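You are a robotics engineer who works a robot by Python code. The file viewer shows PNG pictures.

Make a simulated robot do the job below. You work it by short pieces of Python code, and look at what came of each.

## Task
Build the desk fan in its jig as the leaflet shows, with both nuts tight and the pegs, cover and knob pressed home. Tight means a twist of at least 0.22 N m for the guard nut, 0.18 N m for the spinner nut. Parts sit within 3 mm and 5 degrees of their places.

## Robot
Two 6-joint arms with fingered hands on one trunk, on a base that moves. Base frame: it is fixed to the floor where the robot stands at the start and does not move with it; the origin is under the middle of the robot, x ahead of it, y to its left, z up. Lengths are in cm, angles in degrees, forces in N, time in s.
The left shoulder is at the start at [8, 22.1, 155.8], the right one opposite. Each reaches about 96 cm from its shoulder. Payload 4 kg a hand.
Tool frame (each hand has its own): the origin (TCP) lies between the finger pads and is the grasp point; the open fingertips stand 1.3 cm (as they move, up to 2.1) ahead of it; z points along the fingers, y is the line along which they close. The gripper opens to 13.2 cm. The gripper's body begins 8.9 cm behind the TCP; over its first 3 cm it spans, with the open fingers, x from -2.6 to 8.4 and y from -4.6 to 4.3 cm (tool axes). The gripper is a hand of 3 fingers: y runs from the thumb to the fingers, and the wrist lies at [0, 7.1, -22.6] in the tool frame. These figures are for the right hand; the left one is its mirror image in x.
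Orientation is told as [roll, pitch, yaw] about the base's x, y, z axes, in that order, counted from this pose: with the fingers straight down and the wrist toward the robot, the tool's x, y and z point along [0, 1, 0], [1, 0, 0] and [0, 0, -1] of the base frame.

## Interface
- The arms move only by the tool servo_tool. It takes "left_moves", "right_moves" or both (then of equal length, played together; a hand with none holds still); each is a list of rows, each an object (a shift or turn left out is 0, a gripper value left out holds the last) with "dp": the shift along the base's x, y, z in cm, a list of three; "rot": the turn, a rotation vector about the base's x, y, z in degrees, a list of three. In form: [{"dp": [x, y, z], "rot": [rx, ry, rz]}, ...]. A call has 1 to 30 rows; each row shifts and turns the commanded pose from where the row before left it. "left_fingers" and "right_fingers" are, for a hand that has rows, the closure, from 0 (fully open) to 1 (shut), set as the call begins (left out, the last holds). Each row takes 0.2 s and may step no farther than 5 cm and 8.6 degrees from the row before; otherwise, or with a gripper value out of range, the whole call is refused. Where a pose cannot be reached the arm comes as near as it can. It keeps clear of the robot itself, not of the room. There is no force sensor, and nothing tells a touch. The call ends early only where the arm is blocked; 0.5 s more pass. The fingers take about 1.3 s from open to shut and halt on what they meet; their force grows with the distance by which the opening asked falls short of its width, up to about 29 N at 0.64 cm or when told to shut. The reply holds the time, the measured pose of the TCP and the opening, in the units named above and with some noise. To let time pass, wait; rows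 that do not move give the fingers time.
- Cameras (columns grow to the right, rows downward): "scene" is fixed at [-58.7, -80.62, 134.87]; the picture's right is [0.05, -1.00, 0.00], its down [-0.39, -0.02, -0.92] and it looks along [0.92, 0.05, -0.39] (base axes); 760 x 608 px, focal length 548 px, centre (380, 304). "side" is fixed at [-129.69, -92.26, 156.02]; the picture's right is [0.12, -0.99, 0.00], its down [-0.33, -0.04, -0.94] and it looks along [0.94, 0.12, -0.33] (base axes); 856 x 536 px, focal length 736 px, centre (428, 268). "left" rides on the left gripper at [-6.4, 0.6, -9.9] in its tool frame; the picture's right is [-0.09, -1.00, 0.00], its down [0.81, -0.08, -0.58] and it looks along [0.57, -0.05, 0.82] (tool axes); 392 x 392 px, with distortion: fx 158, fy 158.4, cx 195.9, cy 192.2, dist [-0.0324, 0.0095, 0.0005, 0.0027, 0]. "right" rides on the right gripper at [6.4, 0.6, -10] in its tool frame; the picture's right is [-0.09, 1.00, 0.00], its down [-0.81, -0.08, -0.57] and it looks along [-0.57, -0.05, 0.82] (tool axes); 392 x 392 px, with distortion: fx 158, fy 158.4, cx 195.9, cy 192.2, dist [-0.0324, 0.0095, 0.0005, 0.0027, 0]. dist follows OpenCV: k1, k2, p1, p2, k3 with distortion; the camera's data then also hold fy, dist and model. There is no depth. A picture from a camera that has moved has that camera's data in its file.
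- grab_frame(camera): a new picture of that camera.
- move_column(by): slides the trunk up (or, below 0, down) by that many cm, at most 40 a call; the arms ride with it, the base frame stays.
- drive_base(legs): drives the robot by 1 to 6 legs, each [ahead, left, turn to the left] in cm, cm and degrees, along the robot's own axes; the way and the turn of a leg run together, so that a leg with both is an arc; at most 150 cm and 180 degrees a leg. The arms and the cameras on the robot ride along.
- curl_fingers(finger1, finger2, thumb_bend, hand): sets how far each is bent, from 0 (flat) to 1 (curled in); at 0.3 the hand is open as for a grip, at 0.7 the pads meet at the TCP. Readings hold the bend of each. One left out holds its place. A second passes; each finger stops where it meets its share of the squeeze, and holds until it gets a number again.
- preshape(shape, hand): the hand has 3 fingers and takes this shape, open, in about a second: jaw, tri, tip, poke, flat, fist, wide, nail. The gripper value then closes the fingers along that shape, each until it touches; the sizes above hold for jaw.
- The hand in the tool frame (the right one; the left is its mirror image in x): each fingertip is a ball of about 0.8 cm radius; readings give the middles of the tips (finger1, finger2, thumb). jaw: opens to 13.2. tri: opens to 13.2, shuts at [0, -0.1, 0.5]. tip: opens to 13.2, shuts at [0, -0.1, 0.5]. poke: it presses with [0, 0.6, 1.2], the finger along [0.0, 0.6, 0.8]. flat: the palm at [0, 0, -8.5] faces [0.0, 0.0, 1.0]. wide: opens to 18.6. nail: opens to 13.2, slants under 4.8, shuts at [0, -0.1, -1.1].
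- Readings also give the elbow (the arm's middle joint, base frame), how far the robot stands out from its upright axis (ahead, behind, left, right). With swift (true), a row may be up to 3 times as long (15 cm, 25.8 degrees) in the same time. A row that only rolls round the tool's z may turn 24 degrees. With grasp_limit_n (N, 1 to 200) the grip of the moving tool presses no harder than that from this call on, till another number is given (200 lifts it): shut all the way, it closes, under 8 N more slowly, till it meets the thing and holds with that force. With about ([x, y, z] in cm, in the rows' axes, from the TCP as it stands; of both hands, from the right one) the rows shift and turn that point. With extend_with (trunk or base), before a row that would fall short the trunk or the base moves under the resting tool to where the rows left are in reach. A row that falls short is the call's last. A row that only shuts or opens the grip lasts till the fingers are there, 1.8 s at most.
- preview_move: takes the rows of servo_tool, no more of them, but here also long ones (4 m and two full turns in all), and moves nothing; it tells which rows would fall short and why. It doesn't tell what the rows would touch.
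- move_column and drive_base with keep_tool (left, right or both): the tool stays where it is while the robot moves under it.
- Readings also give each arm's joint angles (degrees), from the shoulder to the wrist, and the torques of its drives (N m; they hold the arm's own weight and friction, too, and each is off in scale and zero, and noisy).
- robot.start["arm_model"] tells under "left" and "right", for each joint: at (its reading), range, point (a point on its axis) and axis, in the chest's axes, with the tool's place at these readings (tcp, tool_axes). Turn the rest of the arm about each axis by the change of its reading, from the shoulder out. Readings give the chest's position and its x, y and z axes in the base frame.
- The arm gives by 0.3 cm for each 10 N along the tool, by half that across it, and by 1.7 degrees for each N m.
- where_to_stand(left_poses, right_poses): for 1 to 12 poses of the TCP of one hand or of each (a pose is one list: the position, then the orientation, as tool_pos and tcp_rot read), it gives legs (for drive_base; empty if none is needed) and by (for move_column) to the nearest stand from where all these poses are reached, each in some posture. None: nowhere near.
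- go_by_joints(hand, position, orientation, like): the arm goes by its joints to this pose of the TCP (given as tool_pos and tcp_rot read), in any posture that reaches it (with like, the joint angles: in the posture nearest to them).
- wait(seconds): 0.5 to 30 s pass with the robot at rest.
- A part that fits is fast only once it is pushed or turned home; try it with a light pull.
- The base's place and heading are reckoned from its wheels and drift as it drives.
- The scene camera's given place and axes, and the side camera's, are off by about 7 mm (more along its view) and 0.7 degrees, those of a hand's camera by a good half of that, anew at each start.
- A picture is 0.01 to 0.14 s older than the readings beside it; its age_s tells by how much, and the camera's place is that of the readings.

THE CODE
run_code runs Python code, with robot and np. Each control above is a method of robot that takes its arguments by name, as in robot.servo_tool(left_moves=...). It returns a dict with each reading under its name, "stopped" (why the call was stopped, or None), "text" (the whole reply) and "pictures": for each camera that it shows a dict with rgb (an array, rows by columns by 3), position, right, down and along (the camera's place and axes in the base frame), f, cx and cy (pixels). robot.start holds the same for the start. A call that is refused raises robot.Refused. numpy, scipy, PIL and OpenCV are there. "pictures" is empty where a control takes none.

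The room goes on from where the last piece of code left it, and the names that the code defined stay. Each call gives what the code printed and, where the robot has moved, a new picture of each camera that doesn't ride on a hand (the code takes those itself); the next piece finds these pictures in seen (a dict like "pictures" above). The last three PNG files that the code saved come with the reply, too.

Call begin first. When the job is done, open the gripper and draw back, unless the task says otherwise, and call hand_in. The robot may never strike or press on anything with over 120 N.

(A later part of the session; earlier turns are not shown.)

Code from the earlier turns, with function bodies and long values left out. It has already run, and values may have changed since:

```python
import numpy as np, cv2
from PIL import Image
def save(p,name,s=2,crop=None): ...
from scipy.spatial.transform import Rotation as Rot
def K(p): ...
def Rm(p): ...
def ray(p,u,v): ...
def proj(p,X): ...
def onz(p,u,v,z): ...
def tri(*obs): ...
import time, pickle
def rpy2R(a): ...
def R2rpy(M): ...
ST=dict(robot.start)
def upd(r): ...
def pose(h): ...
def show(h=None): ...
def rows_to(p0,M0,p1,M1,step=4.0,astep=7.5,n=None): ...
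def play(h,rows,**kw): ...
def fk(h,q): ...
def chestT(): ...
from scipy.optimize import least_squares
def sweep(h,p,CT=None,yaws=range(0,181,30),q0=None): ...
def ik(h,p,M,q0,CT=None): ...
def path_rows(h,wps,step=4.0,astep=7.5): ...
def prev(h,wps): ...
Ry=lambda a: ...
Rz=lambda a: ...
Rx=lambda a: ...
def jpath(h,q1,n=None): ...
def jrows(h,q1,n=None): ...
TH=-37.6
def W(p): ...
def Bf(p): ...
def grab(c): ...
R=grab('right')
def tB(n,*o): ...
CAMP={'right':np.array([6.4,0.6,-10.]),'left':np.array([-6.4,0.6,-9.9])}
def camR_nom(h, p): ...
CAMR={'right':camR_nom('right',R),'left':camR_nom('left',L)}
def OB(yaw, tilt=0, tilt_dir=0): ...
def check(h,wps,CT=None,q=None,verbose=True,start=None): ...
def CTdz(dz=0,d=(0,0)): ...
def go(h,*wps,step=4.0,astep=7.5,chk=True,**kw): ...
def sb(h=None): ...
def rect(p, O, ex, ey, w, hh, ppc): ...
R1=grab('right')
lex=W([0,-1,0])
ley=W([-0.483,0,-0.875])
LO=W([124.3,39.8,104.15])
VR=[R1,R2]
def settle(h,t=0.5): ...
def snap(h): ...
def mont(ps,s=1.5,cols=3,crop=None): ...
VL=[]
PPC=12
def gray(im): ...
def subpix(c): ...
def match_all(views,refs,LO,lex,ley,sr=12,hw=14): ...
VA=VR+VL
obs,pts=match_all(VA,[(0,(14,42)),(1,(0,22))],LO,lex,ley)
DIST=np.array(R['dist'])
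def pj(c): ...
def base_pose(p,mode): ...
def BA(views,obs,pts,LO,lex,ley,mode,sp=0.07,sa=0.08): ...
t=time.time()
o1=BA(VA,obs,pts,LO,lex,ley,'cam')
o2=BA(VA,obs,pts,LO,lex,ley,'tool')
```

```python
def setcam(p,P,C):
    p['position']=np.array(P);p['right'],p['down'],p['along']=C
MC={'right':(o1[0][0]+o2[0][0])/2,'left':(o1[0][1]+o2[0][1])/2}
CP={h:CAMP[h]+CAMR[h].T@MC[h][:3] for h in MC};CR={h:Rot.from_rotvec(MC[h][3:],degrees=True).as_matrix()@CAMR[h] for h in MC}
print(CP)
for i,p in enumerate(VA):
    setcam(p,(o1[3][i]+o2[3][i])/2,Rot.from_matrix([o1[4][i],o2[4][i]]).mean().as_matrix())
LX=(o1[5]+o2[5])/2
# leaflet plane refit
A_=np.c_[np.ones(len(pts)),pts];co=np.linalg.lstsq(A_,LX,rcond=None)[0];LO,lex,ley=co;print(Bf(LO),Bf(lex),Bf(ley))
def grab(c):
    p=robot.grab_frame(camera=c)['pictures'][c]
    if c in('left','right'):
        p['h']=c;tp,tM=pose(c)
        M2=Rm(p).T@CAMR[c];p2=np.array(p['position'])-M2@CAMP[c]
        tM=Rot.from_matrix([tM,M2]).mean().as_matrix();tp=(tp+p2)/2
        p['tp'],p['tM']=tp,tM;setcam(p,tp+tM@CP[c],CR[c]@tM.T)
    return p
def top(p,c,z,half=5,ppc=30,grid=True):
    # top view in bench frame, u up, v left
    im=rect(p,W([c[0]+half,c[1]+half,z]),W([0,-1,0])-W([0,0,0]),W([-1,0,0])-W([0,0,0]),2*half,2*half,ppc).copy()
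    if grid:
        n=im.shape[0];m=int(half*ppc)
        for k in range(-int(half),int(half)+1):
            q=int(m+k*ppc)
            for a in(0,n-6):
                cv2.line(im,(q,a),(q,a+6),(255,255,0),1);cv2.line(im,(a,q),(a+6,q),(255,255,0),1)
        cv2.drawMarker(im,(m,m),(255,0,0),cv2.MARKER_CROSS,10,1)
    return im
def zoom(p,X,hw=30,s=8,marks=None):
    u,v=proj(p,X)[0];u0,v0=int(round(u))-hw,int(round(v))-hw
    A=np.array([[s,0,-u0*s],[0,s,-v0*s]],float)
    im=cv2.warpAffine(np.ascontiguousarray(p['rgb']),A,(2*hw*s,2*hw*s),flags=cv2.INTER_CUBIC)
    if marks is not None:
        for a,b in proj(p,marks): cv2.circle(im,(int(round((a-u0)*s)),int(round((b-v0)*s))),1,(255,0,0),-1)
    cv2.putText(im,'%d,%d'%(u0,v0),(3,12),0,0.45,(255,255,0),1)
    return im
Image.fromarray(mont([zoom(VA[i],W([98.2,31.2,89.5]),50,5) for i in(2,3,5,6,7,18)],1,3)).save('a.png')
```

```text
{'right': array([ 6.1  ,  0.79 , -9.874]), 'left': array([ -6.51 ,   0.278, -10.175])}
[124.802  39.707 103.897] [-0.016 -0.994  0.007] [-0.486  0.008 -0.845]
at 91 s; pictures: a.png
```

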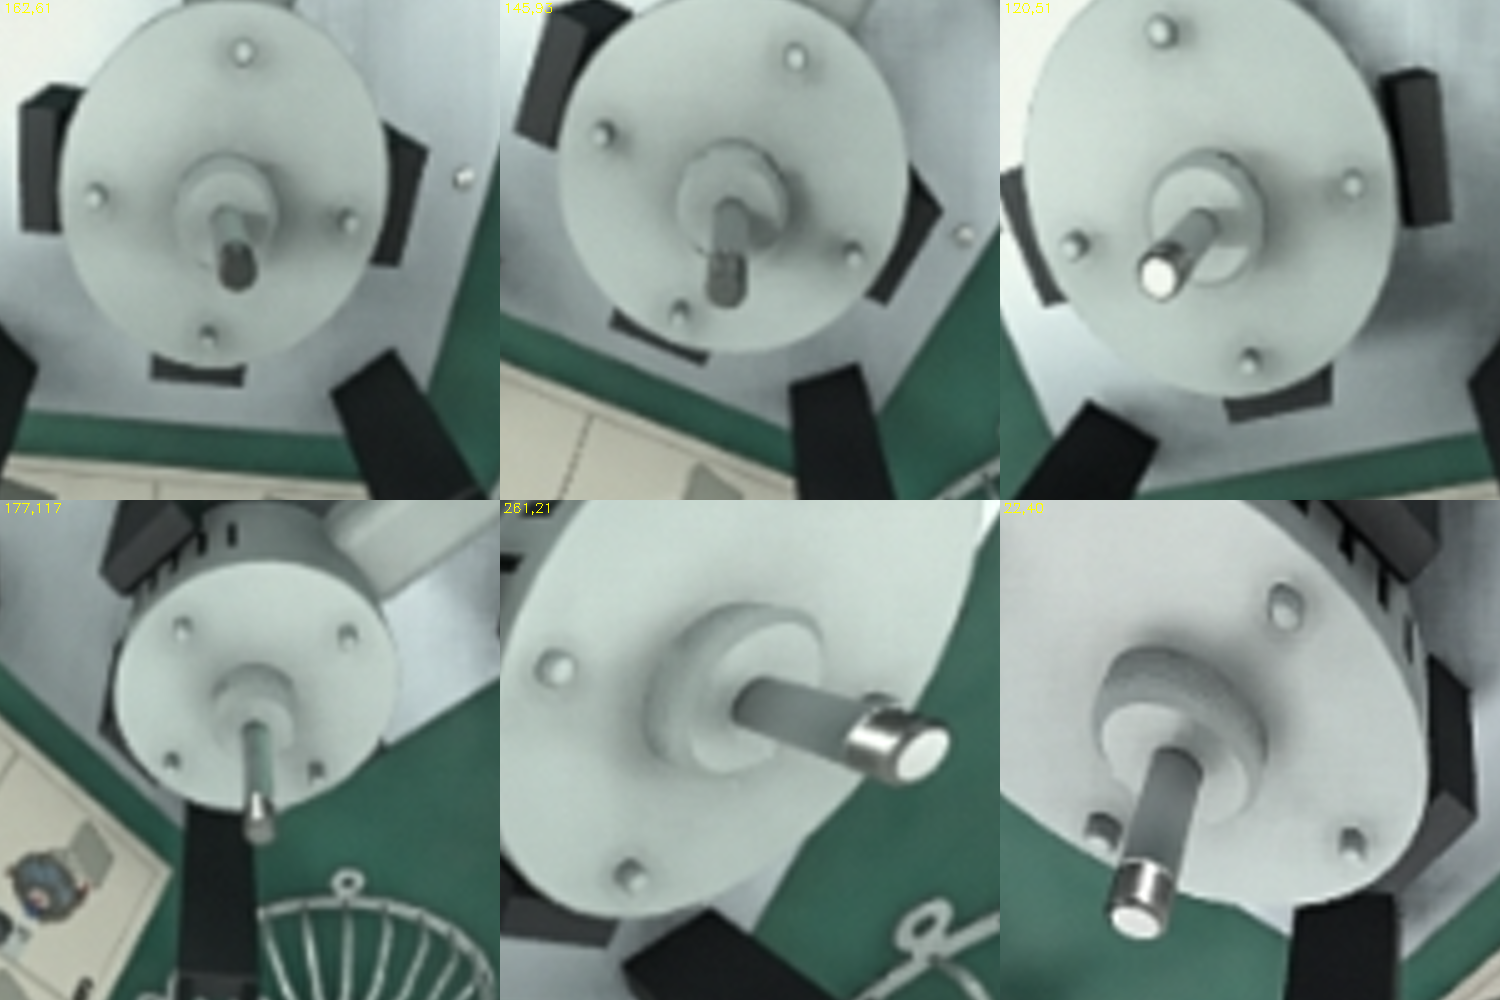

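```python
org={2:(162,61),3:(145,93),5:(120,51),6:(177,117),7:(261,21),18:(22,40)}
def tz(n,d,V=None,org_=None,s=5):
    V=V or VA;org_=org_ or org
    return tB(n,*[(V[i],org_[i][0]+a/s,org_[i][1]+b/s) for i,(a,b) in d.items()])
tip=tz('tip',{2:(237,273),3:(227,290),5:(156,280),6:(260,328),7:(422,256),18:(138,419)})
pn=tz('near',{2:(243,51),3:(296,58),5:(160,33),6:(348,138)})
pr=tz('right',{2:(95,197),3:(102,135),5:(74,246),6:(182,130),7:(62,168)})
pl_=tz('left',{2:(350,223),3:(354,256),5:(352,185),6:(318,275),18:(285,114)})
pf=tz('far',{2:(208,340),3:(179,316),5:(248,364),6:(172,266),7:(137,383),18:(353,351)})
print(Bf((pn+pr+pl_+pf)/4),np.degrees(np.arctan2(*Bf(pf-pn)[1::-1])),np.degrees(np.arctan2(*Bf(pl_-pr)[1::-1])))
def circ(c,r,n=48):
    a=np.arange(n)*2*np.pi/n;return np.array([W([c[0]+r*np.cos(t),c[1]+r*np.sin(t),c[2]]) for t in a])
def edge_fit(views,c,r,sr=2.5,fix_r=False,it=3,pol=0,arc=None,verbose=True,fix_z=False):
    # fit a horizontal circle (bench frame centre c, radius r) to image edges
    x=np.r_[c,r].astype(float);ang=np.arange(72)*2*np.pi/72
    def pts3(x,a): return (np.c_[x[0]+x[3]*np.cos(a),x[1]+x[3]*np.sin(a),np.full(len(a),x[2])])@(np.array([W(e)-W([0,0,0]) for e in np.eye(3)]))+W([0,0,0])
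    for k in range(it):
        data=[]
        for p in views:
            g=cv2.GaussianBlur(p['rgb'].astype('f4'),(0,0),0.6)
            uv=proj(p,pts3(x,ang));tg=proj(p,pts3(x,ang+0.01))-uv;nr=np.c_[tg[:,1],-tg[:,0]];nr/=np.linalg.norm(nr,axis=1)[:,None]
            nr*=np.sign(((uv-uv.mean(0))*nr).sum(1))[:,None]
            s=np.arange(-sr-0.5,sr+0.51,0.25);S=uv[:,None]+s[None,:,None]*nr[:,None]
            I=cv2.remap(g,S[...,0].astype('f4'),S[...,1].astype('f4'),cv2.INTER_CUBIC)
            D=I[:,4:]-I[:,:-4];d=np.linalg.norm(D,axis=2) if pol==0 else pol*D.sum(2)/1.7
            j=d.argmax(1);ok=(d.max(1)>8)&(j>0)&(j<d.shape[1]-1)&(uv.min(1)>3)&(uv[:,0]<p['rgb'].shape[1]-4)&(uv[:,1]<p['rgb'].shape[0]-4)
            if arc is not None: ok&=arc(p,ang,uv)
            if ok.sum():data.append((p,ang[ok],(uv+s[2:-2][j][:,None]*nr)[ok],nr[ok]))
        def f(y):
            y=y.copy()
            if fix_r:y[3]=r
            if fix_z:y[2]=c[2]
            return np.concatenate([((proj(p,pts3(y,a))-e)*n).sum(1) for p,a,e,n in data])
        s_=least_squares(f,x,loss='cauchy',f_scale=0.3);x=s_.x
        if fix_r:x[3]=r
        if fix_z:x[2]=c[2]
        sr=max(1.5,sr*0.7)
    if verbose:print('circle',x,'n',len(s_.fun),'med',np.median(abs(s_.fun)).round(2))
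    return x
c0=Bf((pn+pr+pl_+pf)/4)
face=edge_fit([VA[i] for i in(2,3,4,5,6,7,22,23,24)],[c0[0],c0[1],c0[2]-0.6],3.8,sr=5,pol=-1,it=4)
mk=np.vstack([circ(face[:3],face[3]),circ([face[0],face[1],face[2]+1.2],1.1,24),circ([face[0],face[1],face[2]],1.1,24),circ(Bf(tip),0.4,12)])
Image.fromarray(mont([zoom(VA[i],W([98.2,31.2,89.5]),50,5,mk) for i in(2,3,5,6,7,18)],1,3)).save('a.png')
```

```text
tip [97.369 30.377 95.022] [0.016 0.051 0.082 0.127 0.067 0.037]
near [93.983 30.449 88.758] [0.032 0.021 0.066 0.051]
right [97.305 27.019 88.87 ] [0.026 0.024 0.042 0.06  0.056]
left [97.412 33.756 88.943] [0.045 0.048 0.052 0.094 0.069]
far [100.761  30.331  88.969] [0.021 0.051 0.035 0.098 0.087 0.03 ]
[97.365 30.389 88.885] -0.998441038092596 89.08912133328099
circle [97.399 30.361 88.369  4.361] n 536 med 0.21
at 91 s; pictures: a.png
```

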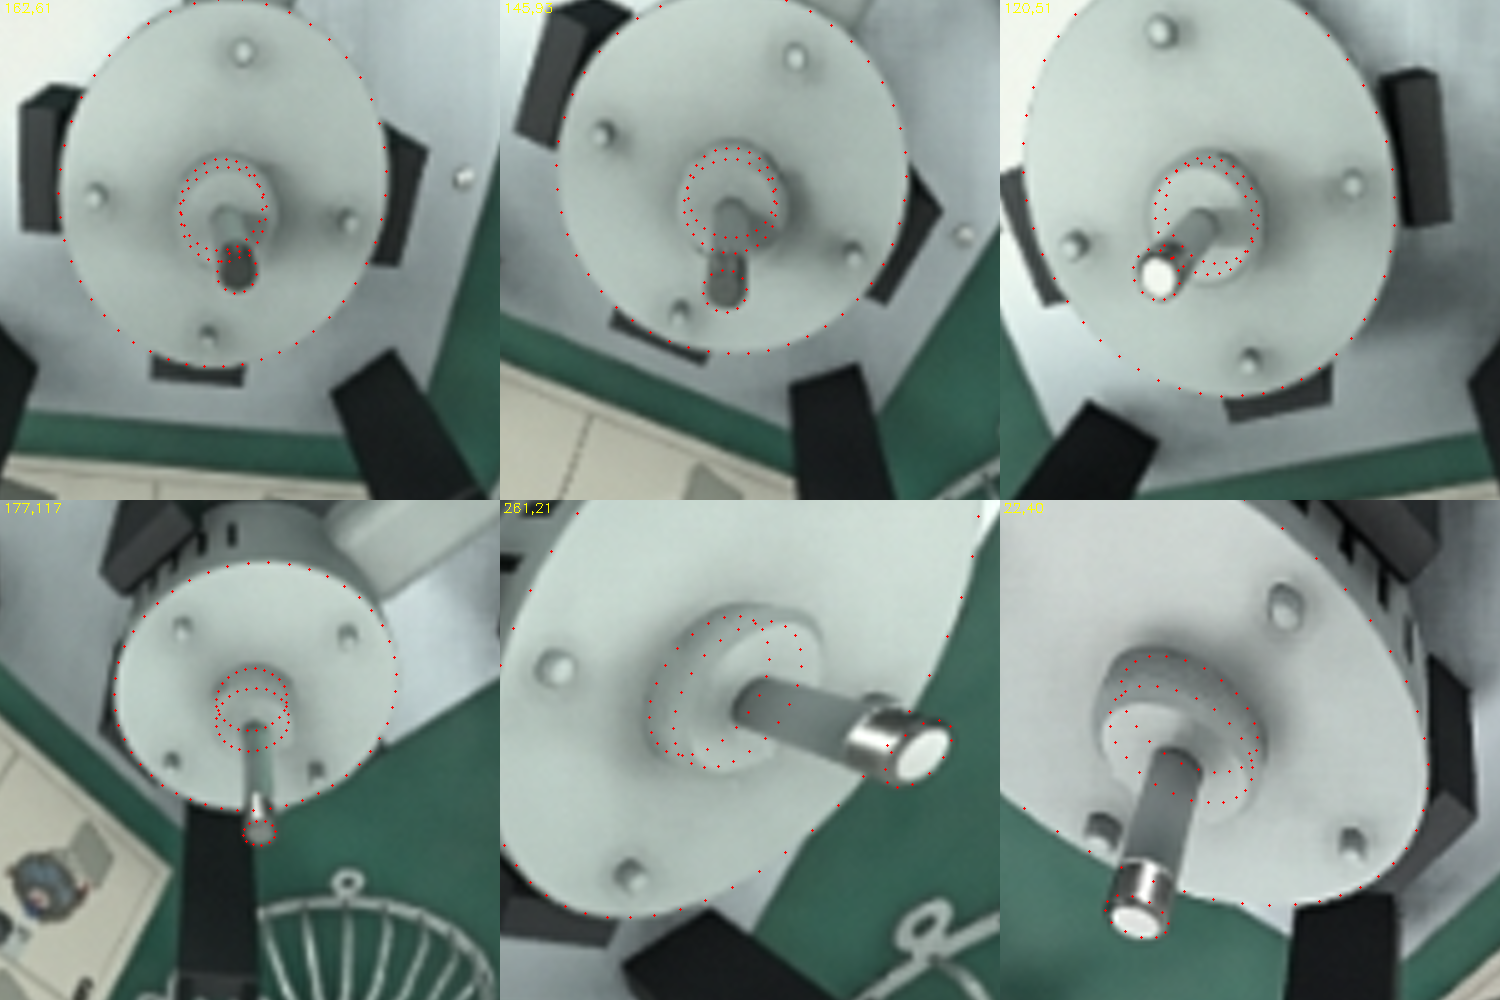

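```python
AX=np.array([97.37,30.38]);JA=-1.0
VG=[]
for p,o in [([96,3,96],(100,0)),([93,1,92],(120,0)),([91,-2,92],(155,0)),([96,8,92],(80,0)),([90,12,98],(150,0)),([88,27,100],(150,0)),([88,34,100],(115,0))]:
    try:
        go('right',(W(p),OB(*o)));VG.append(snap('right'));sb('right')
    except RuntimeError: pass
go('right',(W([90,12,102]),OB(130,0)))
Image.fromarray(mont(VG[:6],1.3,3)).save('a.png')
Image.fromarray(top(VG[1],[91,2],81,14,36)).save('b.png')
```

```text
right t 92.8 B [95.852  3.11  95.85 ] rpy [  0.1  -0.1 100. ] open 13.19 q [  10.4   25.    80.2  -37.   -88.8 -115.3]
right t 94.5 B [93.285  0.855 92.16 ] rpy [ -0.2   0.3 119.9] open 13.19 q [  14.8   17.2   85.2  -28.3  -73.4 -133.8]
NOT MOVED: ik err 0.00 margin -6.9
right t 96.8 B [95.894  8.153 92.   ] rpy [ 0.1 -0.1 80.3] open 13.19 q [  4.8  27.2  69.8 -40.2 -98.3 -90.9]
right t 99.9 B [90.084 11.845 97.98 ] rpy [  0.3  -0.5 150. ] open 13.19 q [   5.8    8.8  106.6  -15.5  -78.8 -158.1]
right t 101.8 B [87.921 27.193 99.96 ] rpy [  0.    0.2 149.9] open 13.19 q [ -15.5    8.3  110.8  -27.4  -88.5 -141.5]
right t 103.9 B [87.889 34.085 99.99 ] rpy [ -0.3   0.2 114.8] open 13.19 q [ -25.9   17.3   98.6  -43.3 -109.6 -106.4]
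at 106 s; pictures: scene, side, a.png, b.png
```

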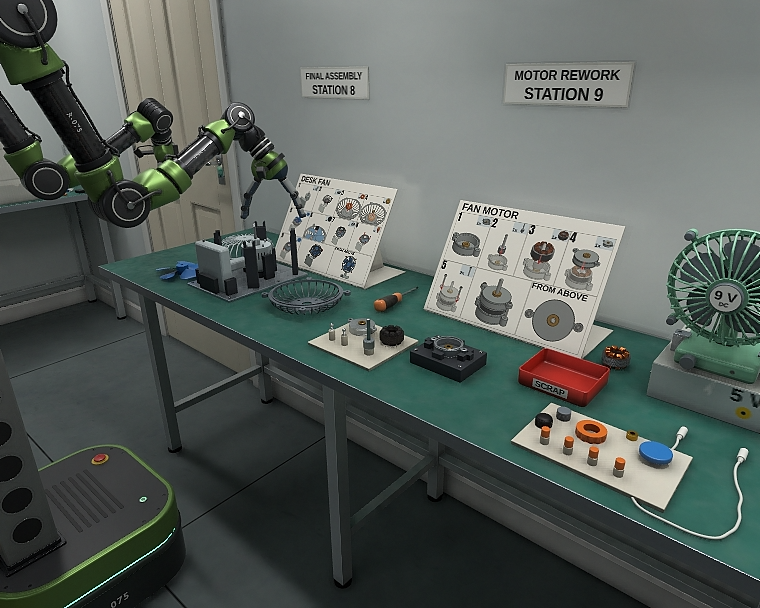

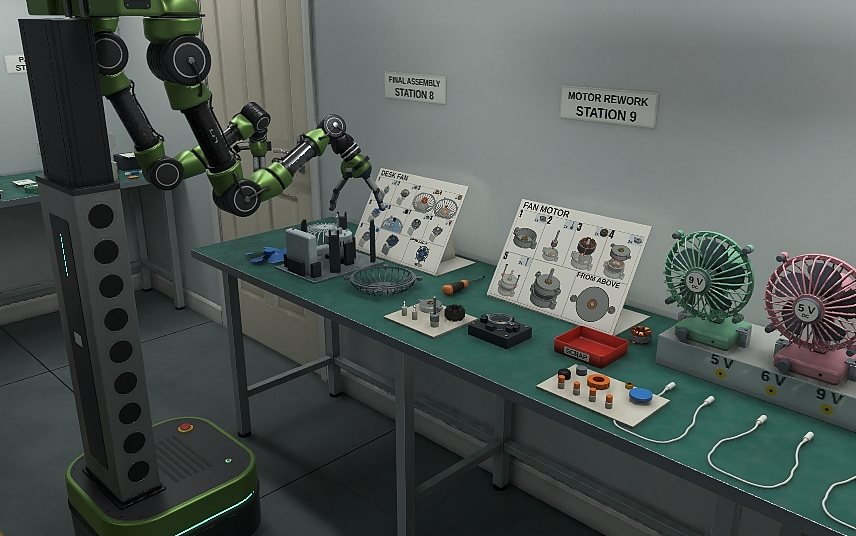

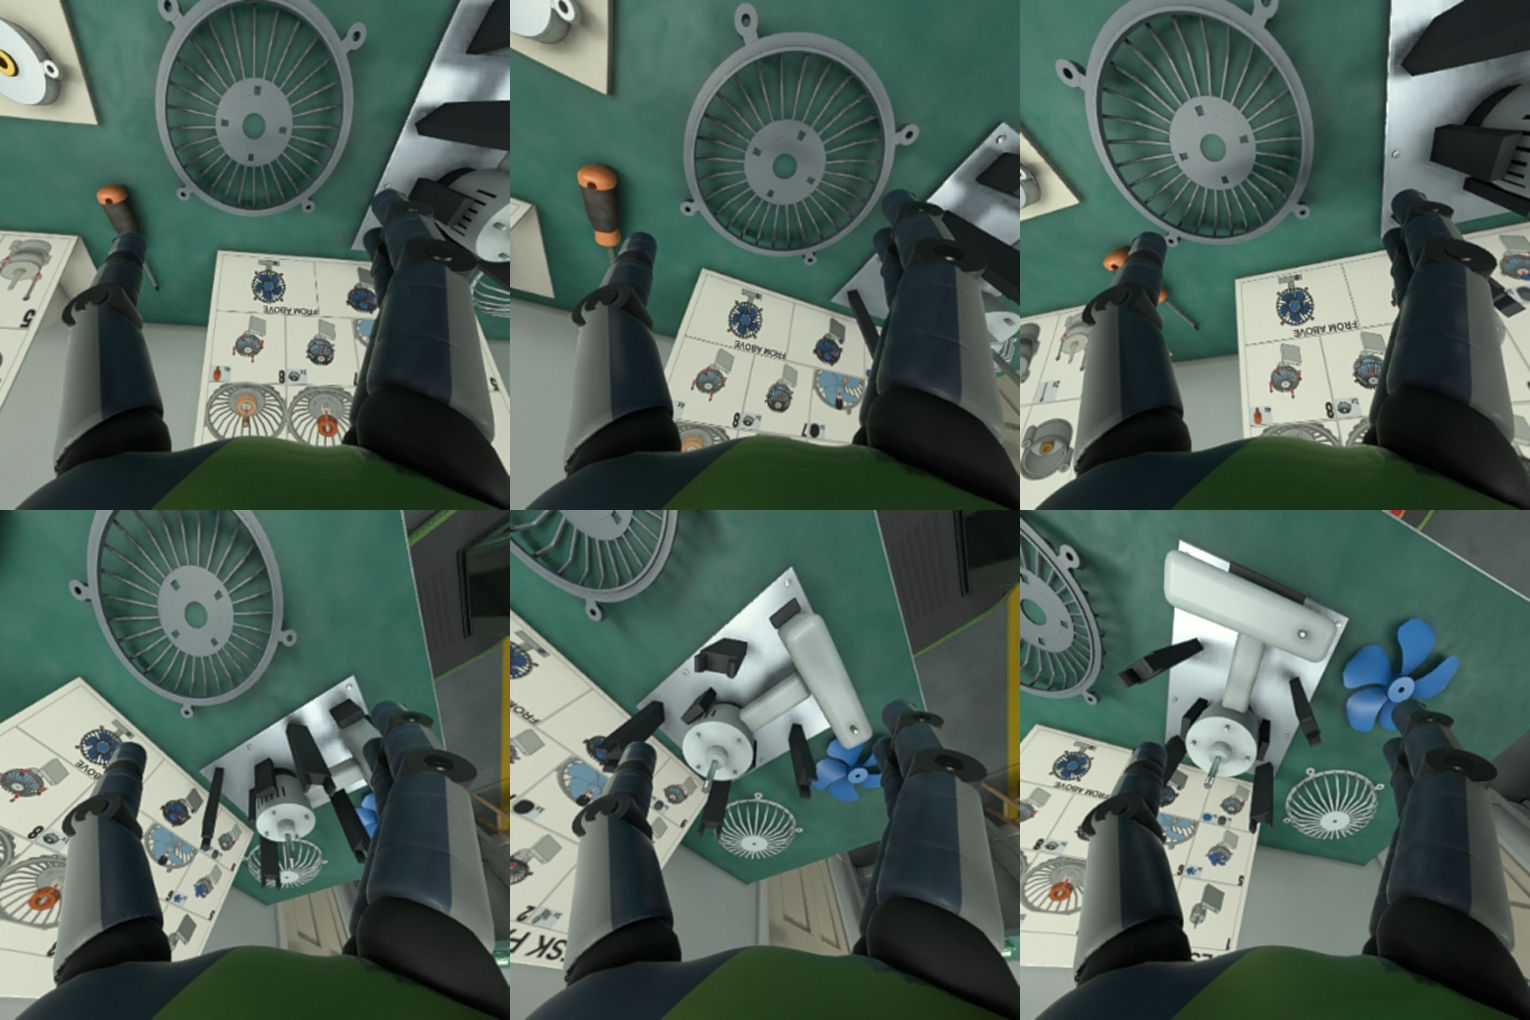

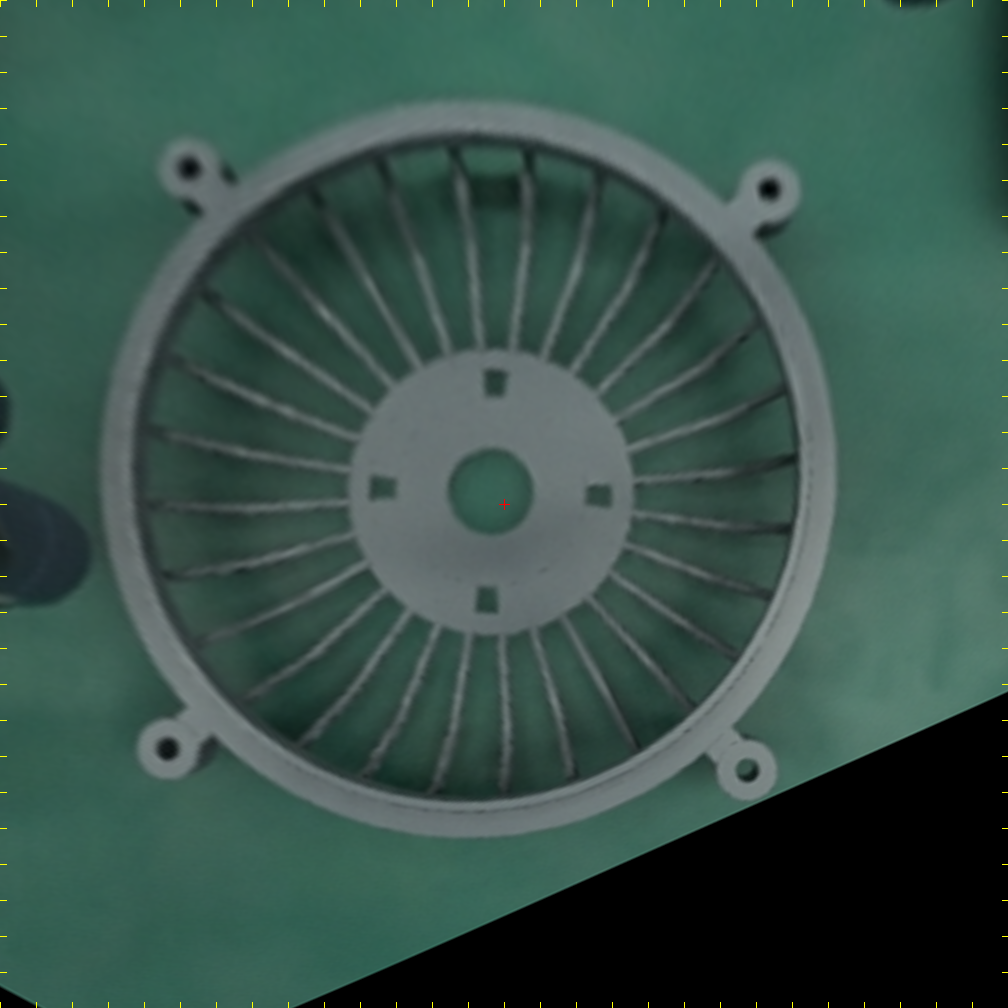

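```python
G4=VG[:4]
rim=edge_fit(G4,[91.9,2.9,81.3],10.0,sr=6,it=5,pol=-1)
rim=edge_fit(G4,rim[:3],rim[3],sr=2,it=2)
hub=edge_fit(G4,[rim[0],rim[1],77.8],1.4,sr=5,it=4)
hub2=edge_fit(G4,hub[:3],4.6,sr=3,it=4,pol=-1)
for k in range(4):
    a=np.radians(43+90*k);lg=edge_fit(G4,[rim[0]+11.2*np.cos(a),rim[1]+11.2*np.sin(a),rim[2]],0.8,sr=3,it=4,pol=-1);print(np.degrees(np.arctan2(lg[1]-rim[1],lg[0]-rim[0])),np.hypot(*(lg[:2]-rim[:2])))
ims=[]
for a,V in((-136,[VG[3],VG[4],VG[5]]),(134,[VA[3],VA[2],VG[5]])):
    X=W([AX[0]+11.2*np.cos(np.radians(a)),AX[1]+11.2*np.sin(np.radians(a)),91.5])
    ims+=[zoom(p,X,31,8,[X]) for p in V]
Image.fromarray(mont(ims,1,3)).save('a.png')
Image.fromarray(mont([zoom(VG[2],W([rim[0]-7.6,rim[1]-8.2,81]),50,5),zoom(VG[1],W([rim[0]-8.2,rim[1]+7.6,81]),50,5),zoom(seen['scene'],W([rim[0],rim[1],80]),50,5)],1,3)).save('b.png')
```

```text
circle [91.738  2.89  81.741  9.844] n 239 med 0.25
circle [91.739  2.887 81.728  9.851] n 239 med 0.25
circle [91.73   2.876 78.494  1.34 ] n 288 med 0.08
circle [91.736  2.879 78.418  4.437] n 288 med 0.25
circle [99.751 10.331 81.724  0.821] n 253 med 0.24
42.89227162692794 10.936696233240776
circle [84.279 10.917 81.714  0.818] n 205 med 0.24
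132.8928539057093 10.960229609756206
circle [83.669 -4.616 81.706  0.806] n 146 med 0.27
-137.080875039635 11.018936340855635
circle [99.166 -5.141 81.785  0.802] n 250 med 0.24
-47.2257782709844 10.936735986965452
at 106 s; pictures: a.png, b.png
```

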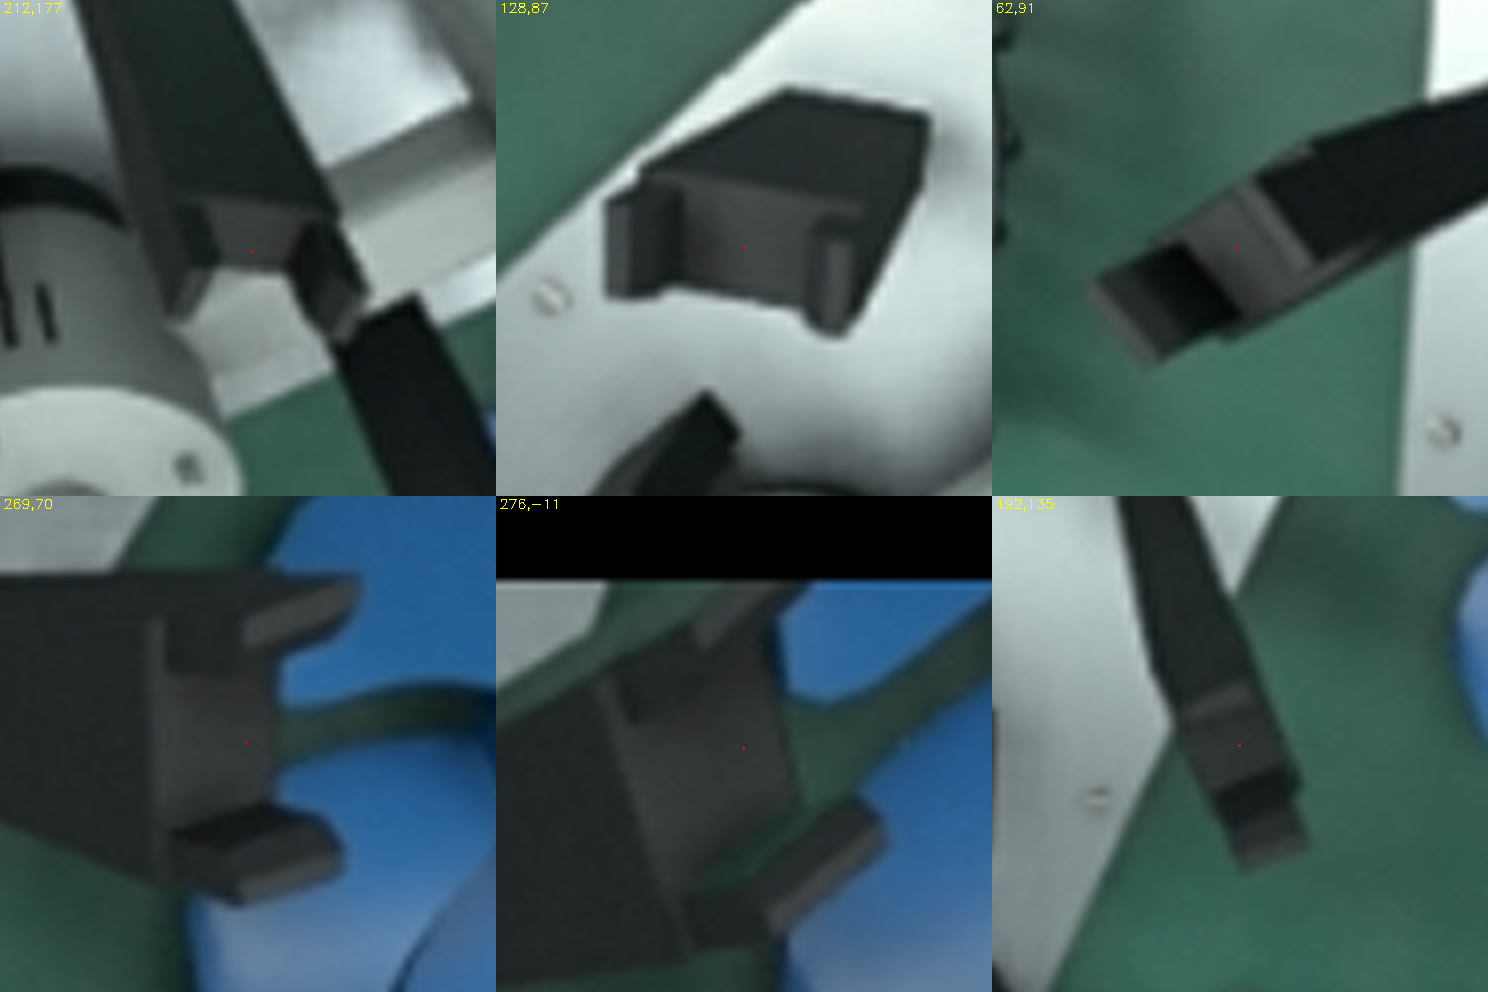

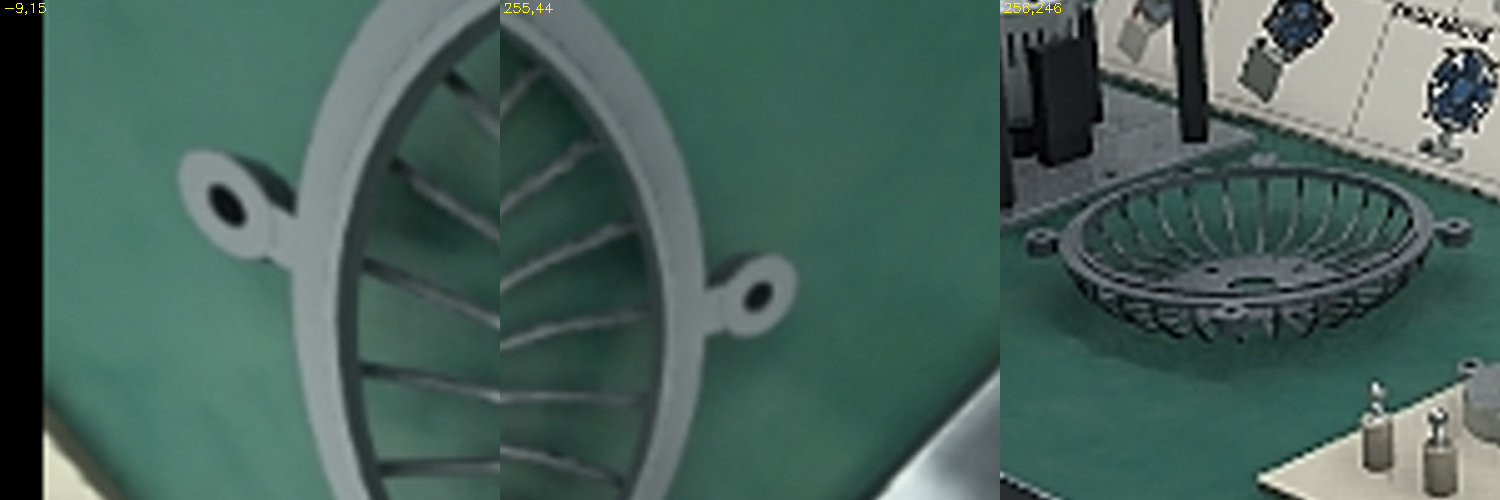

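```python
RG=np.array([91.735,2.885,81.73]);RGA=42.87
def grip(h,c,n=1,lim=None):
    kw={h+'_moves':[{'dp':[0,0,0]}]*n,h+'_fingers':float(c)}
    if lim is not None: kw['grasp_limit_n']=lim
    return upd(robot.servo_tool(**kw))
go('right',(W([92,-6,100]),OB(110,0)))
ims=[]
for sh in('jaw','tri','tip'):
    upd(robot.preshape(shape=sh,hand='right'))
    for c in(0.25,0.5,0.65,0.8,0.9,1.0):
        grip('right',c);settle('right');print(sh,c,ST['right_opening'],ST['right_fingertips'],ST['right_bend'])
        if c in(0.5,0.8,1.0): ims.append(grab('right'))
upd(robot.preshape(shape='jaw',hand='right'))
Image.fromarray(mont(ims,1.2,3)).save('a.png')
```

```text
jaw 0.25 9.87 [[1.2, 5.65, 0.49], [-1.19, 5.65, 0.53], [0.02, -5.8, 0.37]] [0.4, 0.4, 0.4]
jaw 0.5 6.58 [[1.24, 4.06, 0.46], [-1.23, 4.07, 0.55], [-0.05, -4.12, 0.43]] [0.5, 0.5, 0.5]
jaw 0.65 4.6 [[1.24, 3.11, 0.49], [-1.17, 3.15, 0.55], [0.03, -3.27, 0.42]] [0.56, 0.56, 0.56]
jaw 0.8 2.62 [[1.16, 2.04, 0.54], [-1.16, 2.16, 0.56], [-0.02, -2.23, 0.36]] [0.62, 0.62, 0.62]
jaw 0.9 1.25 [[1.17, 1.41, 0.5], [-1.17, 1.43, 0.51], [0.04, -1.53, 0.39]] [0.66, 0.66, 0.66]
jaw 1.0 0.0 [[1.16, -0.07, 0.32], [-1.23, -0.06, 0.3], [-0.01, -0.01, -0.02]] [0.74, 0.74, 0.75]
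tri 0.25 9.94 [[1.18, 5.64, 0.47], [-1.22, 5.84, 0.42], [0.03, -5.92, 0.41]] [0.4, 0.4, 0.4]
tri 0.5 6.55 [[1.23, 4.07, 0.56], [-1.2, 4.05, 0.52], [-0.03, -4.21, 0.43]] [0.5, 0.5, 0.5]
tri 0.65 4.65 [[1.23, 3.17, 0.53], [-1.25, 3.12, 0.48], [0.0, -3.15, 0.41]] [0.56, 0.56, 0.56]
tri 0.8 2.49 [[1.22, 2.04, 0.44], [-1.21, 2.11, 0.5], [0.07, -2.18, 0.43]] [0.62, 0.62, 0.62]
tri 0.9 1.29 [[1.19, 1.56, 0.57], [-1.15, 1.39, 0.55], [-0.02, -1.53, 0.4]] [0.66, 0.66, 0.66]
tri 1.0 0.0 [[1.28, 0.13, 0.31], [-1.22, 0.04, 0.3], [-0.02, 0.08, -0.05]] [0.73, 0.73, 0.73]
tip 0.25 9.85 [[1.18, 5.63, 0.5], [-1.24, 5.65, 0.45], [0.01, -5.82, 0.38]] [0.4, 0.4, 0.4]
tip 0.5 6.57 [[1.22, 4.07, 0.52], [-1.23, 4.07, 0.4], [0.03, -4.2, 0.39]] [0.5, 0.5, 0.5]
tip 0.65 4.71 [[1.18, 3.14, 0.5], [-1.13, 3.07, 0.49], [0.04, -3.13, 0.4]] [0.56, 0.56, 0.56]
tip 0.8 2.75 [[1.19, 2.06, 0.57], [-1.2, 2.12, 0.52], [0.03, -2.23, 0.37]] [0.62, 0.62, 0.62]
tip 0.9 1.39 [[1.22, 1.55, 0.53], [-1.17, 1.52, 0.56], [-0.01, -1.65, 0.37]] [0.66, 0.66, 0.66]
tip 1.0 0.0 [[1.17, 0.11, 0.29], [-1.1, -0.07, 0.29], [-0.01, 0.04, -0.02]] [0.73, 0.73, 0.75]
at 145 s; pictures: scene, side, a.png
```

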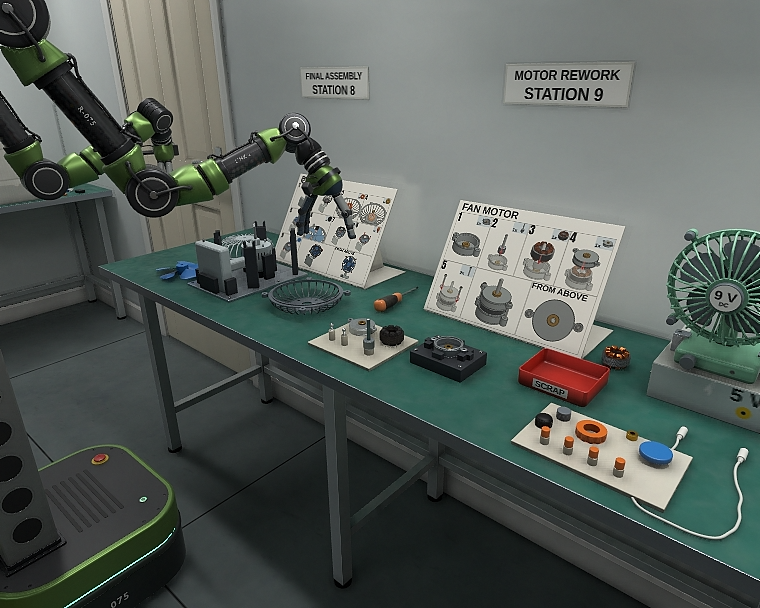

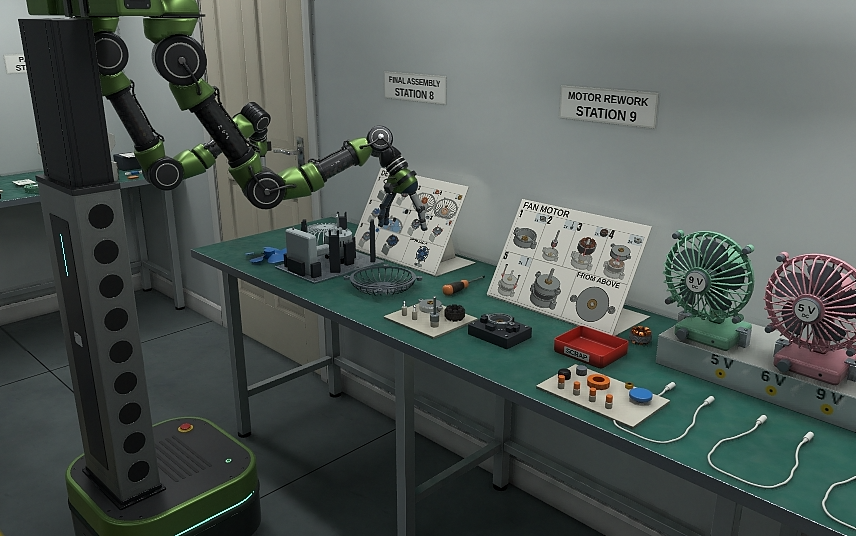

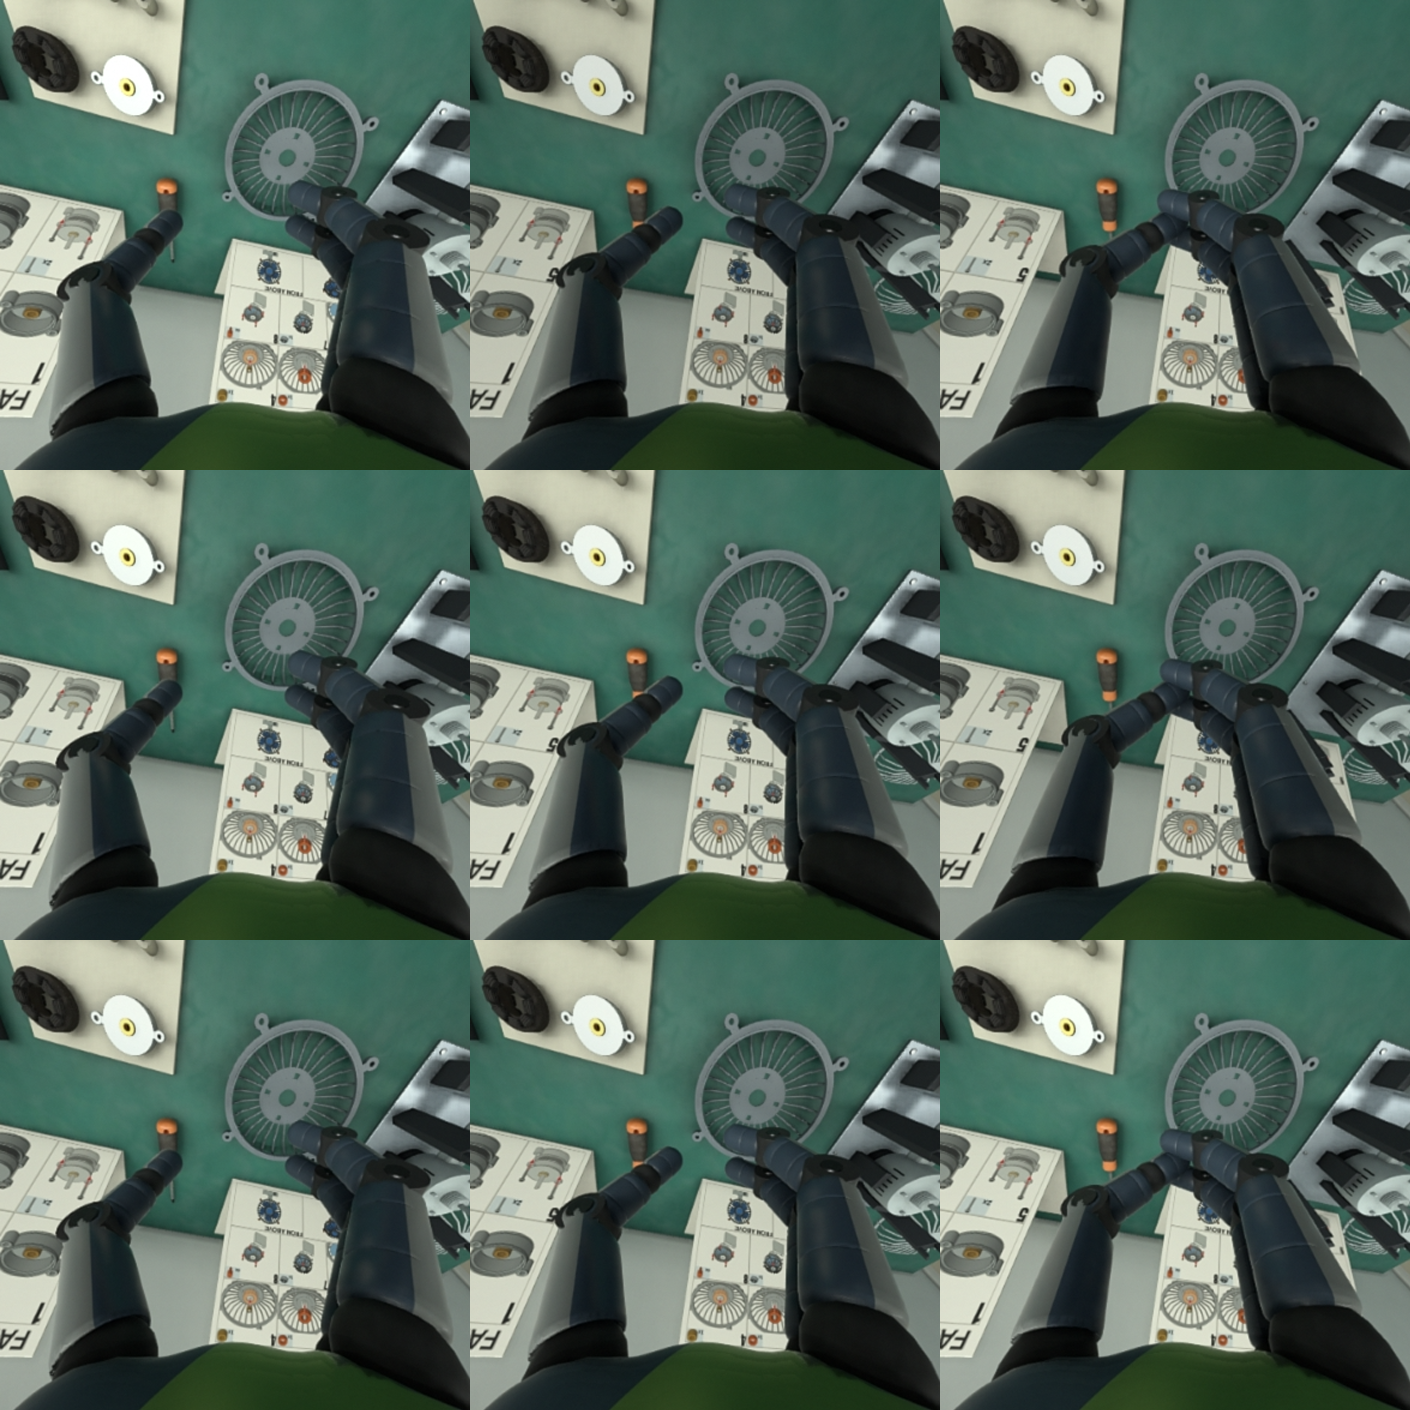

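```python
def Wv(v): return W(v)-W([0,0,0])
def vsec(p,c,ang,r0,r1,z0,z1,ppc=50):
    d=np.array([np.cos(np.radians(ang)),np.sin(np.radians(ang)),0])
    im=rect(p,W(np.r_[c[0],c[1],z1]+d*r0),Wv(d),np.array([0,0,-1.]),r1-r0,z1-z0,ppc).copy()
    for z in np.arange(np.ceil(z0),z1):
        y=int((z1-z)*ppc);cv2.line(im,(0,y),(12,y),(255,255,0),1);cv2.line(im,(im.shape[1]-12,y),(im.shape[1],y),(255,255,0),1);cv2.putText(im,'%d'%z,(14,y+4),0,0.4,(255,255,0),1)
    for r in np.arange(np.ceil(r0),r1):
        x=int((r-r0)*ppc);cv2.line(im,(x,im.shape[0]-10),(x,im.shape[0]),(255,255,0),1);cv2.putText(im,'%d'%r,(x+2,im.shape[0]-12),0,0.4,(255,255,0),1)
    return im
ims=[vsec(VG[2],RG,-92.13+6.43,2,12,77,83,70),vsec(VG[2],RG,-137.13,2,12,77,83,70),vsec(VG[3],RG,-2.13+6.43,2,12,77,83,70),vsec(VG[1],RG,132.87,2,12,77,83,70)]
Image.fromarray(mont(ims,1,2)).save('a.png')
tB('screwtip',(R1,149/2,251/2),(VG[0],156/1.3,289/1.3),(VG[2],(1196-1020)/1.3,328/1.3))
tB('leaf corner',(R1,203/2,87/2),(VG[0],217/1.3,251/1.3),(VG[1],(703-510)/1.3,268/1.3),(VG[2],(1235-1020)/1.3,280/1.3))
```

```text
screwtip [119.945 -13.948  78.213] [0.159 0.046 0.201]
leaf corner [109.474  -1.626  78.921] [0.069 0.082 0.023 0.021]
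at 145 s; pictures: a.png
```

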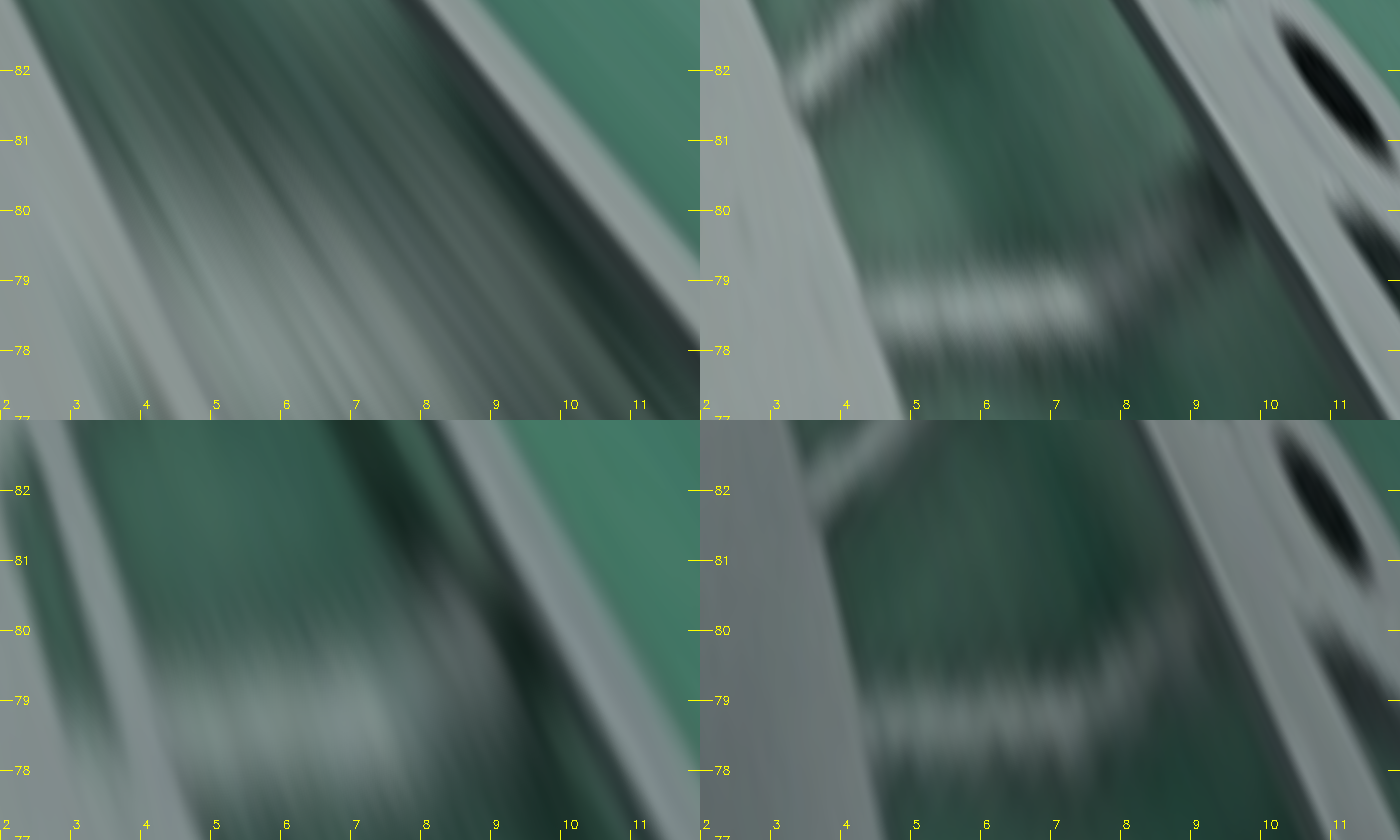

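```python
def meas(h,n=2):
    ps=[];Ms=[]
    for i in range(n):
        settle(h);p=grab(h);ps.append(p['tp']);Ms.append(p['tM'])
    tp=np.mean(ps,0);tM=Rot.from_matrix(Ms).mean().as_matrix()
    p['tp'],p['tM']=tp,tM;setcam(p,tp+tM@CP[h],CR[h]@tM.T)
    return p
def rel(h,dp=(0,0,0),rot=(0,0,0),n=1,**kw):
    # dp, rot in bench axes
    return play(h,[{'dp':(Wv(dp)/n).tolist(),'rot':(Wv(rot)/n).tolist()}]*n,**kw)
def fine(h,p,M,it=3,tol=0.05,n=2,verbose=True):
    for i in range(it+1):
        m=meas(h,n);dp=p-m['tp'];rv=Rot.from_matrix(M@m['tM'].T).as_rotvec(degrees=True)
        if (np.abs(dp).max()<tol and np.abs(rv).max()<0.15) or i==it: break
        play(h,rows_to(m['tp'],m['tM'],p,M,1.0,3))
    if verbose:print('fine',i,'err',Rz(-TH)@dp,rv)
    return m
def pol(c,r,a,z): return np.array([c[0]+r*np.cos(np.radians(a)),c[1]+r*np.sin(np.radians(a)),z])
ga=-85.7;GM=OB(ga+180);gp=pol(RG,9.33,ga,81.88)
grip('right',0.76)
go('right',(W(gp+[0,0,6]),GM))
fine('right',W(gp+[0,0,3]),GM)
rel('right',[0,0,-3],n=4)
m0=fine('right',W(gp),GM);sb('right')
save(m0,'r.png',2.5)
Image.fromarray(mont([zoom(robot.grab_frame(camera=c)['pictures'][c],W(gp),40,7) for c in('scene','side')],1,2)).save('a.png')
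```

```text
fine 3 err [ 0.     0.024 -0.027] [-0.175  0.351 -0.304]
fine 3 err [0.022 0.077 0.053] [ 0.237  0.2   -0.186]
right t 162.0 B [92.414 -6.505 81.78 ] rpy [-0.3  0.1 94.5] open 3.23 q [  21.    26.2   54.4  -39.2  -66.1 -103.8]
at 162 s; pictures: scene, side, r.png, a.png
```

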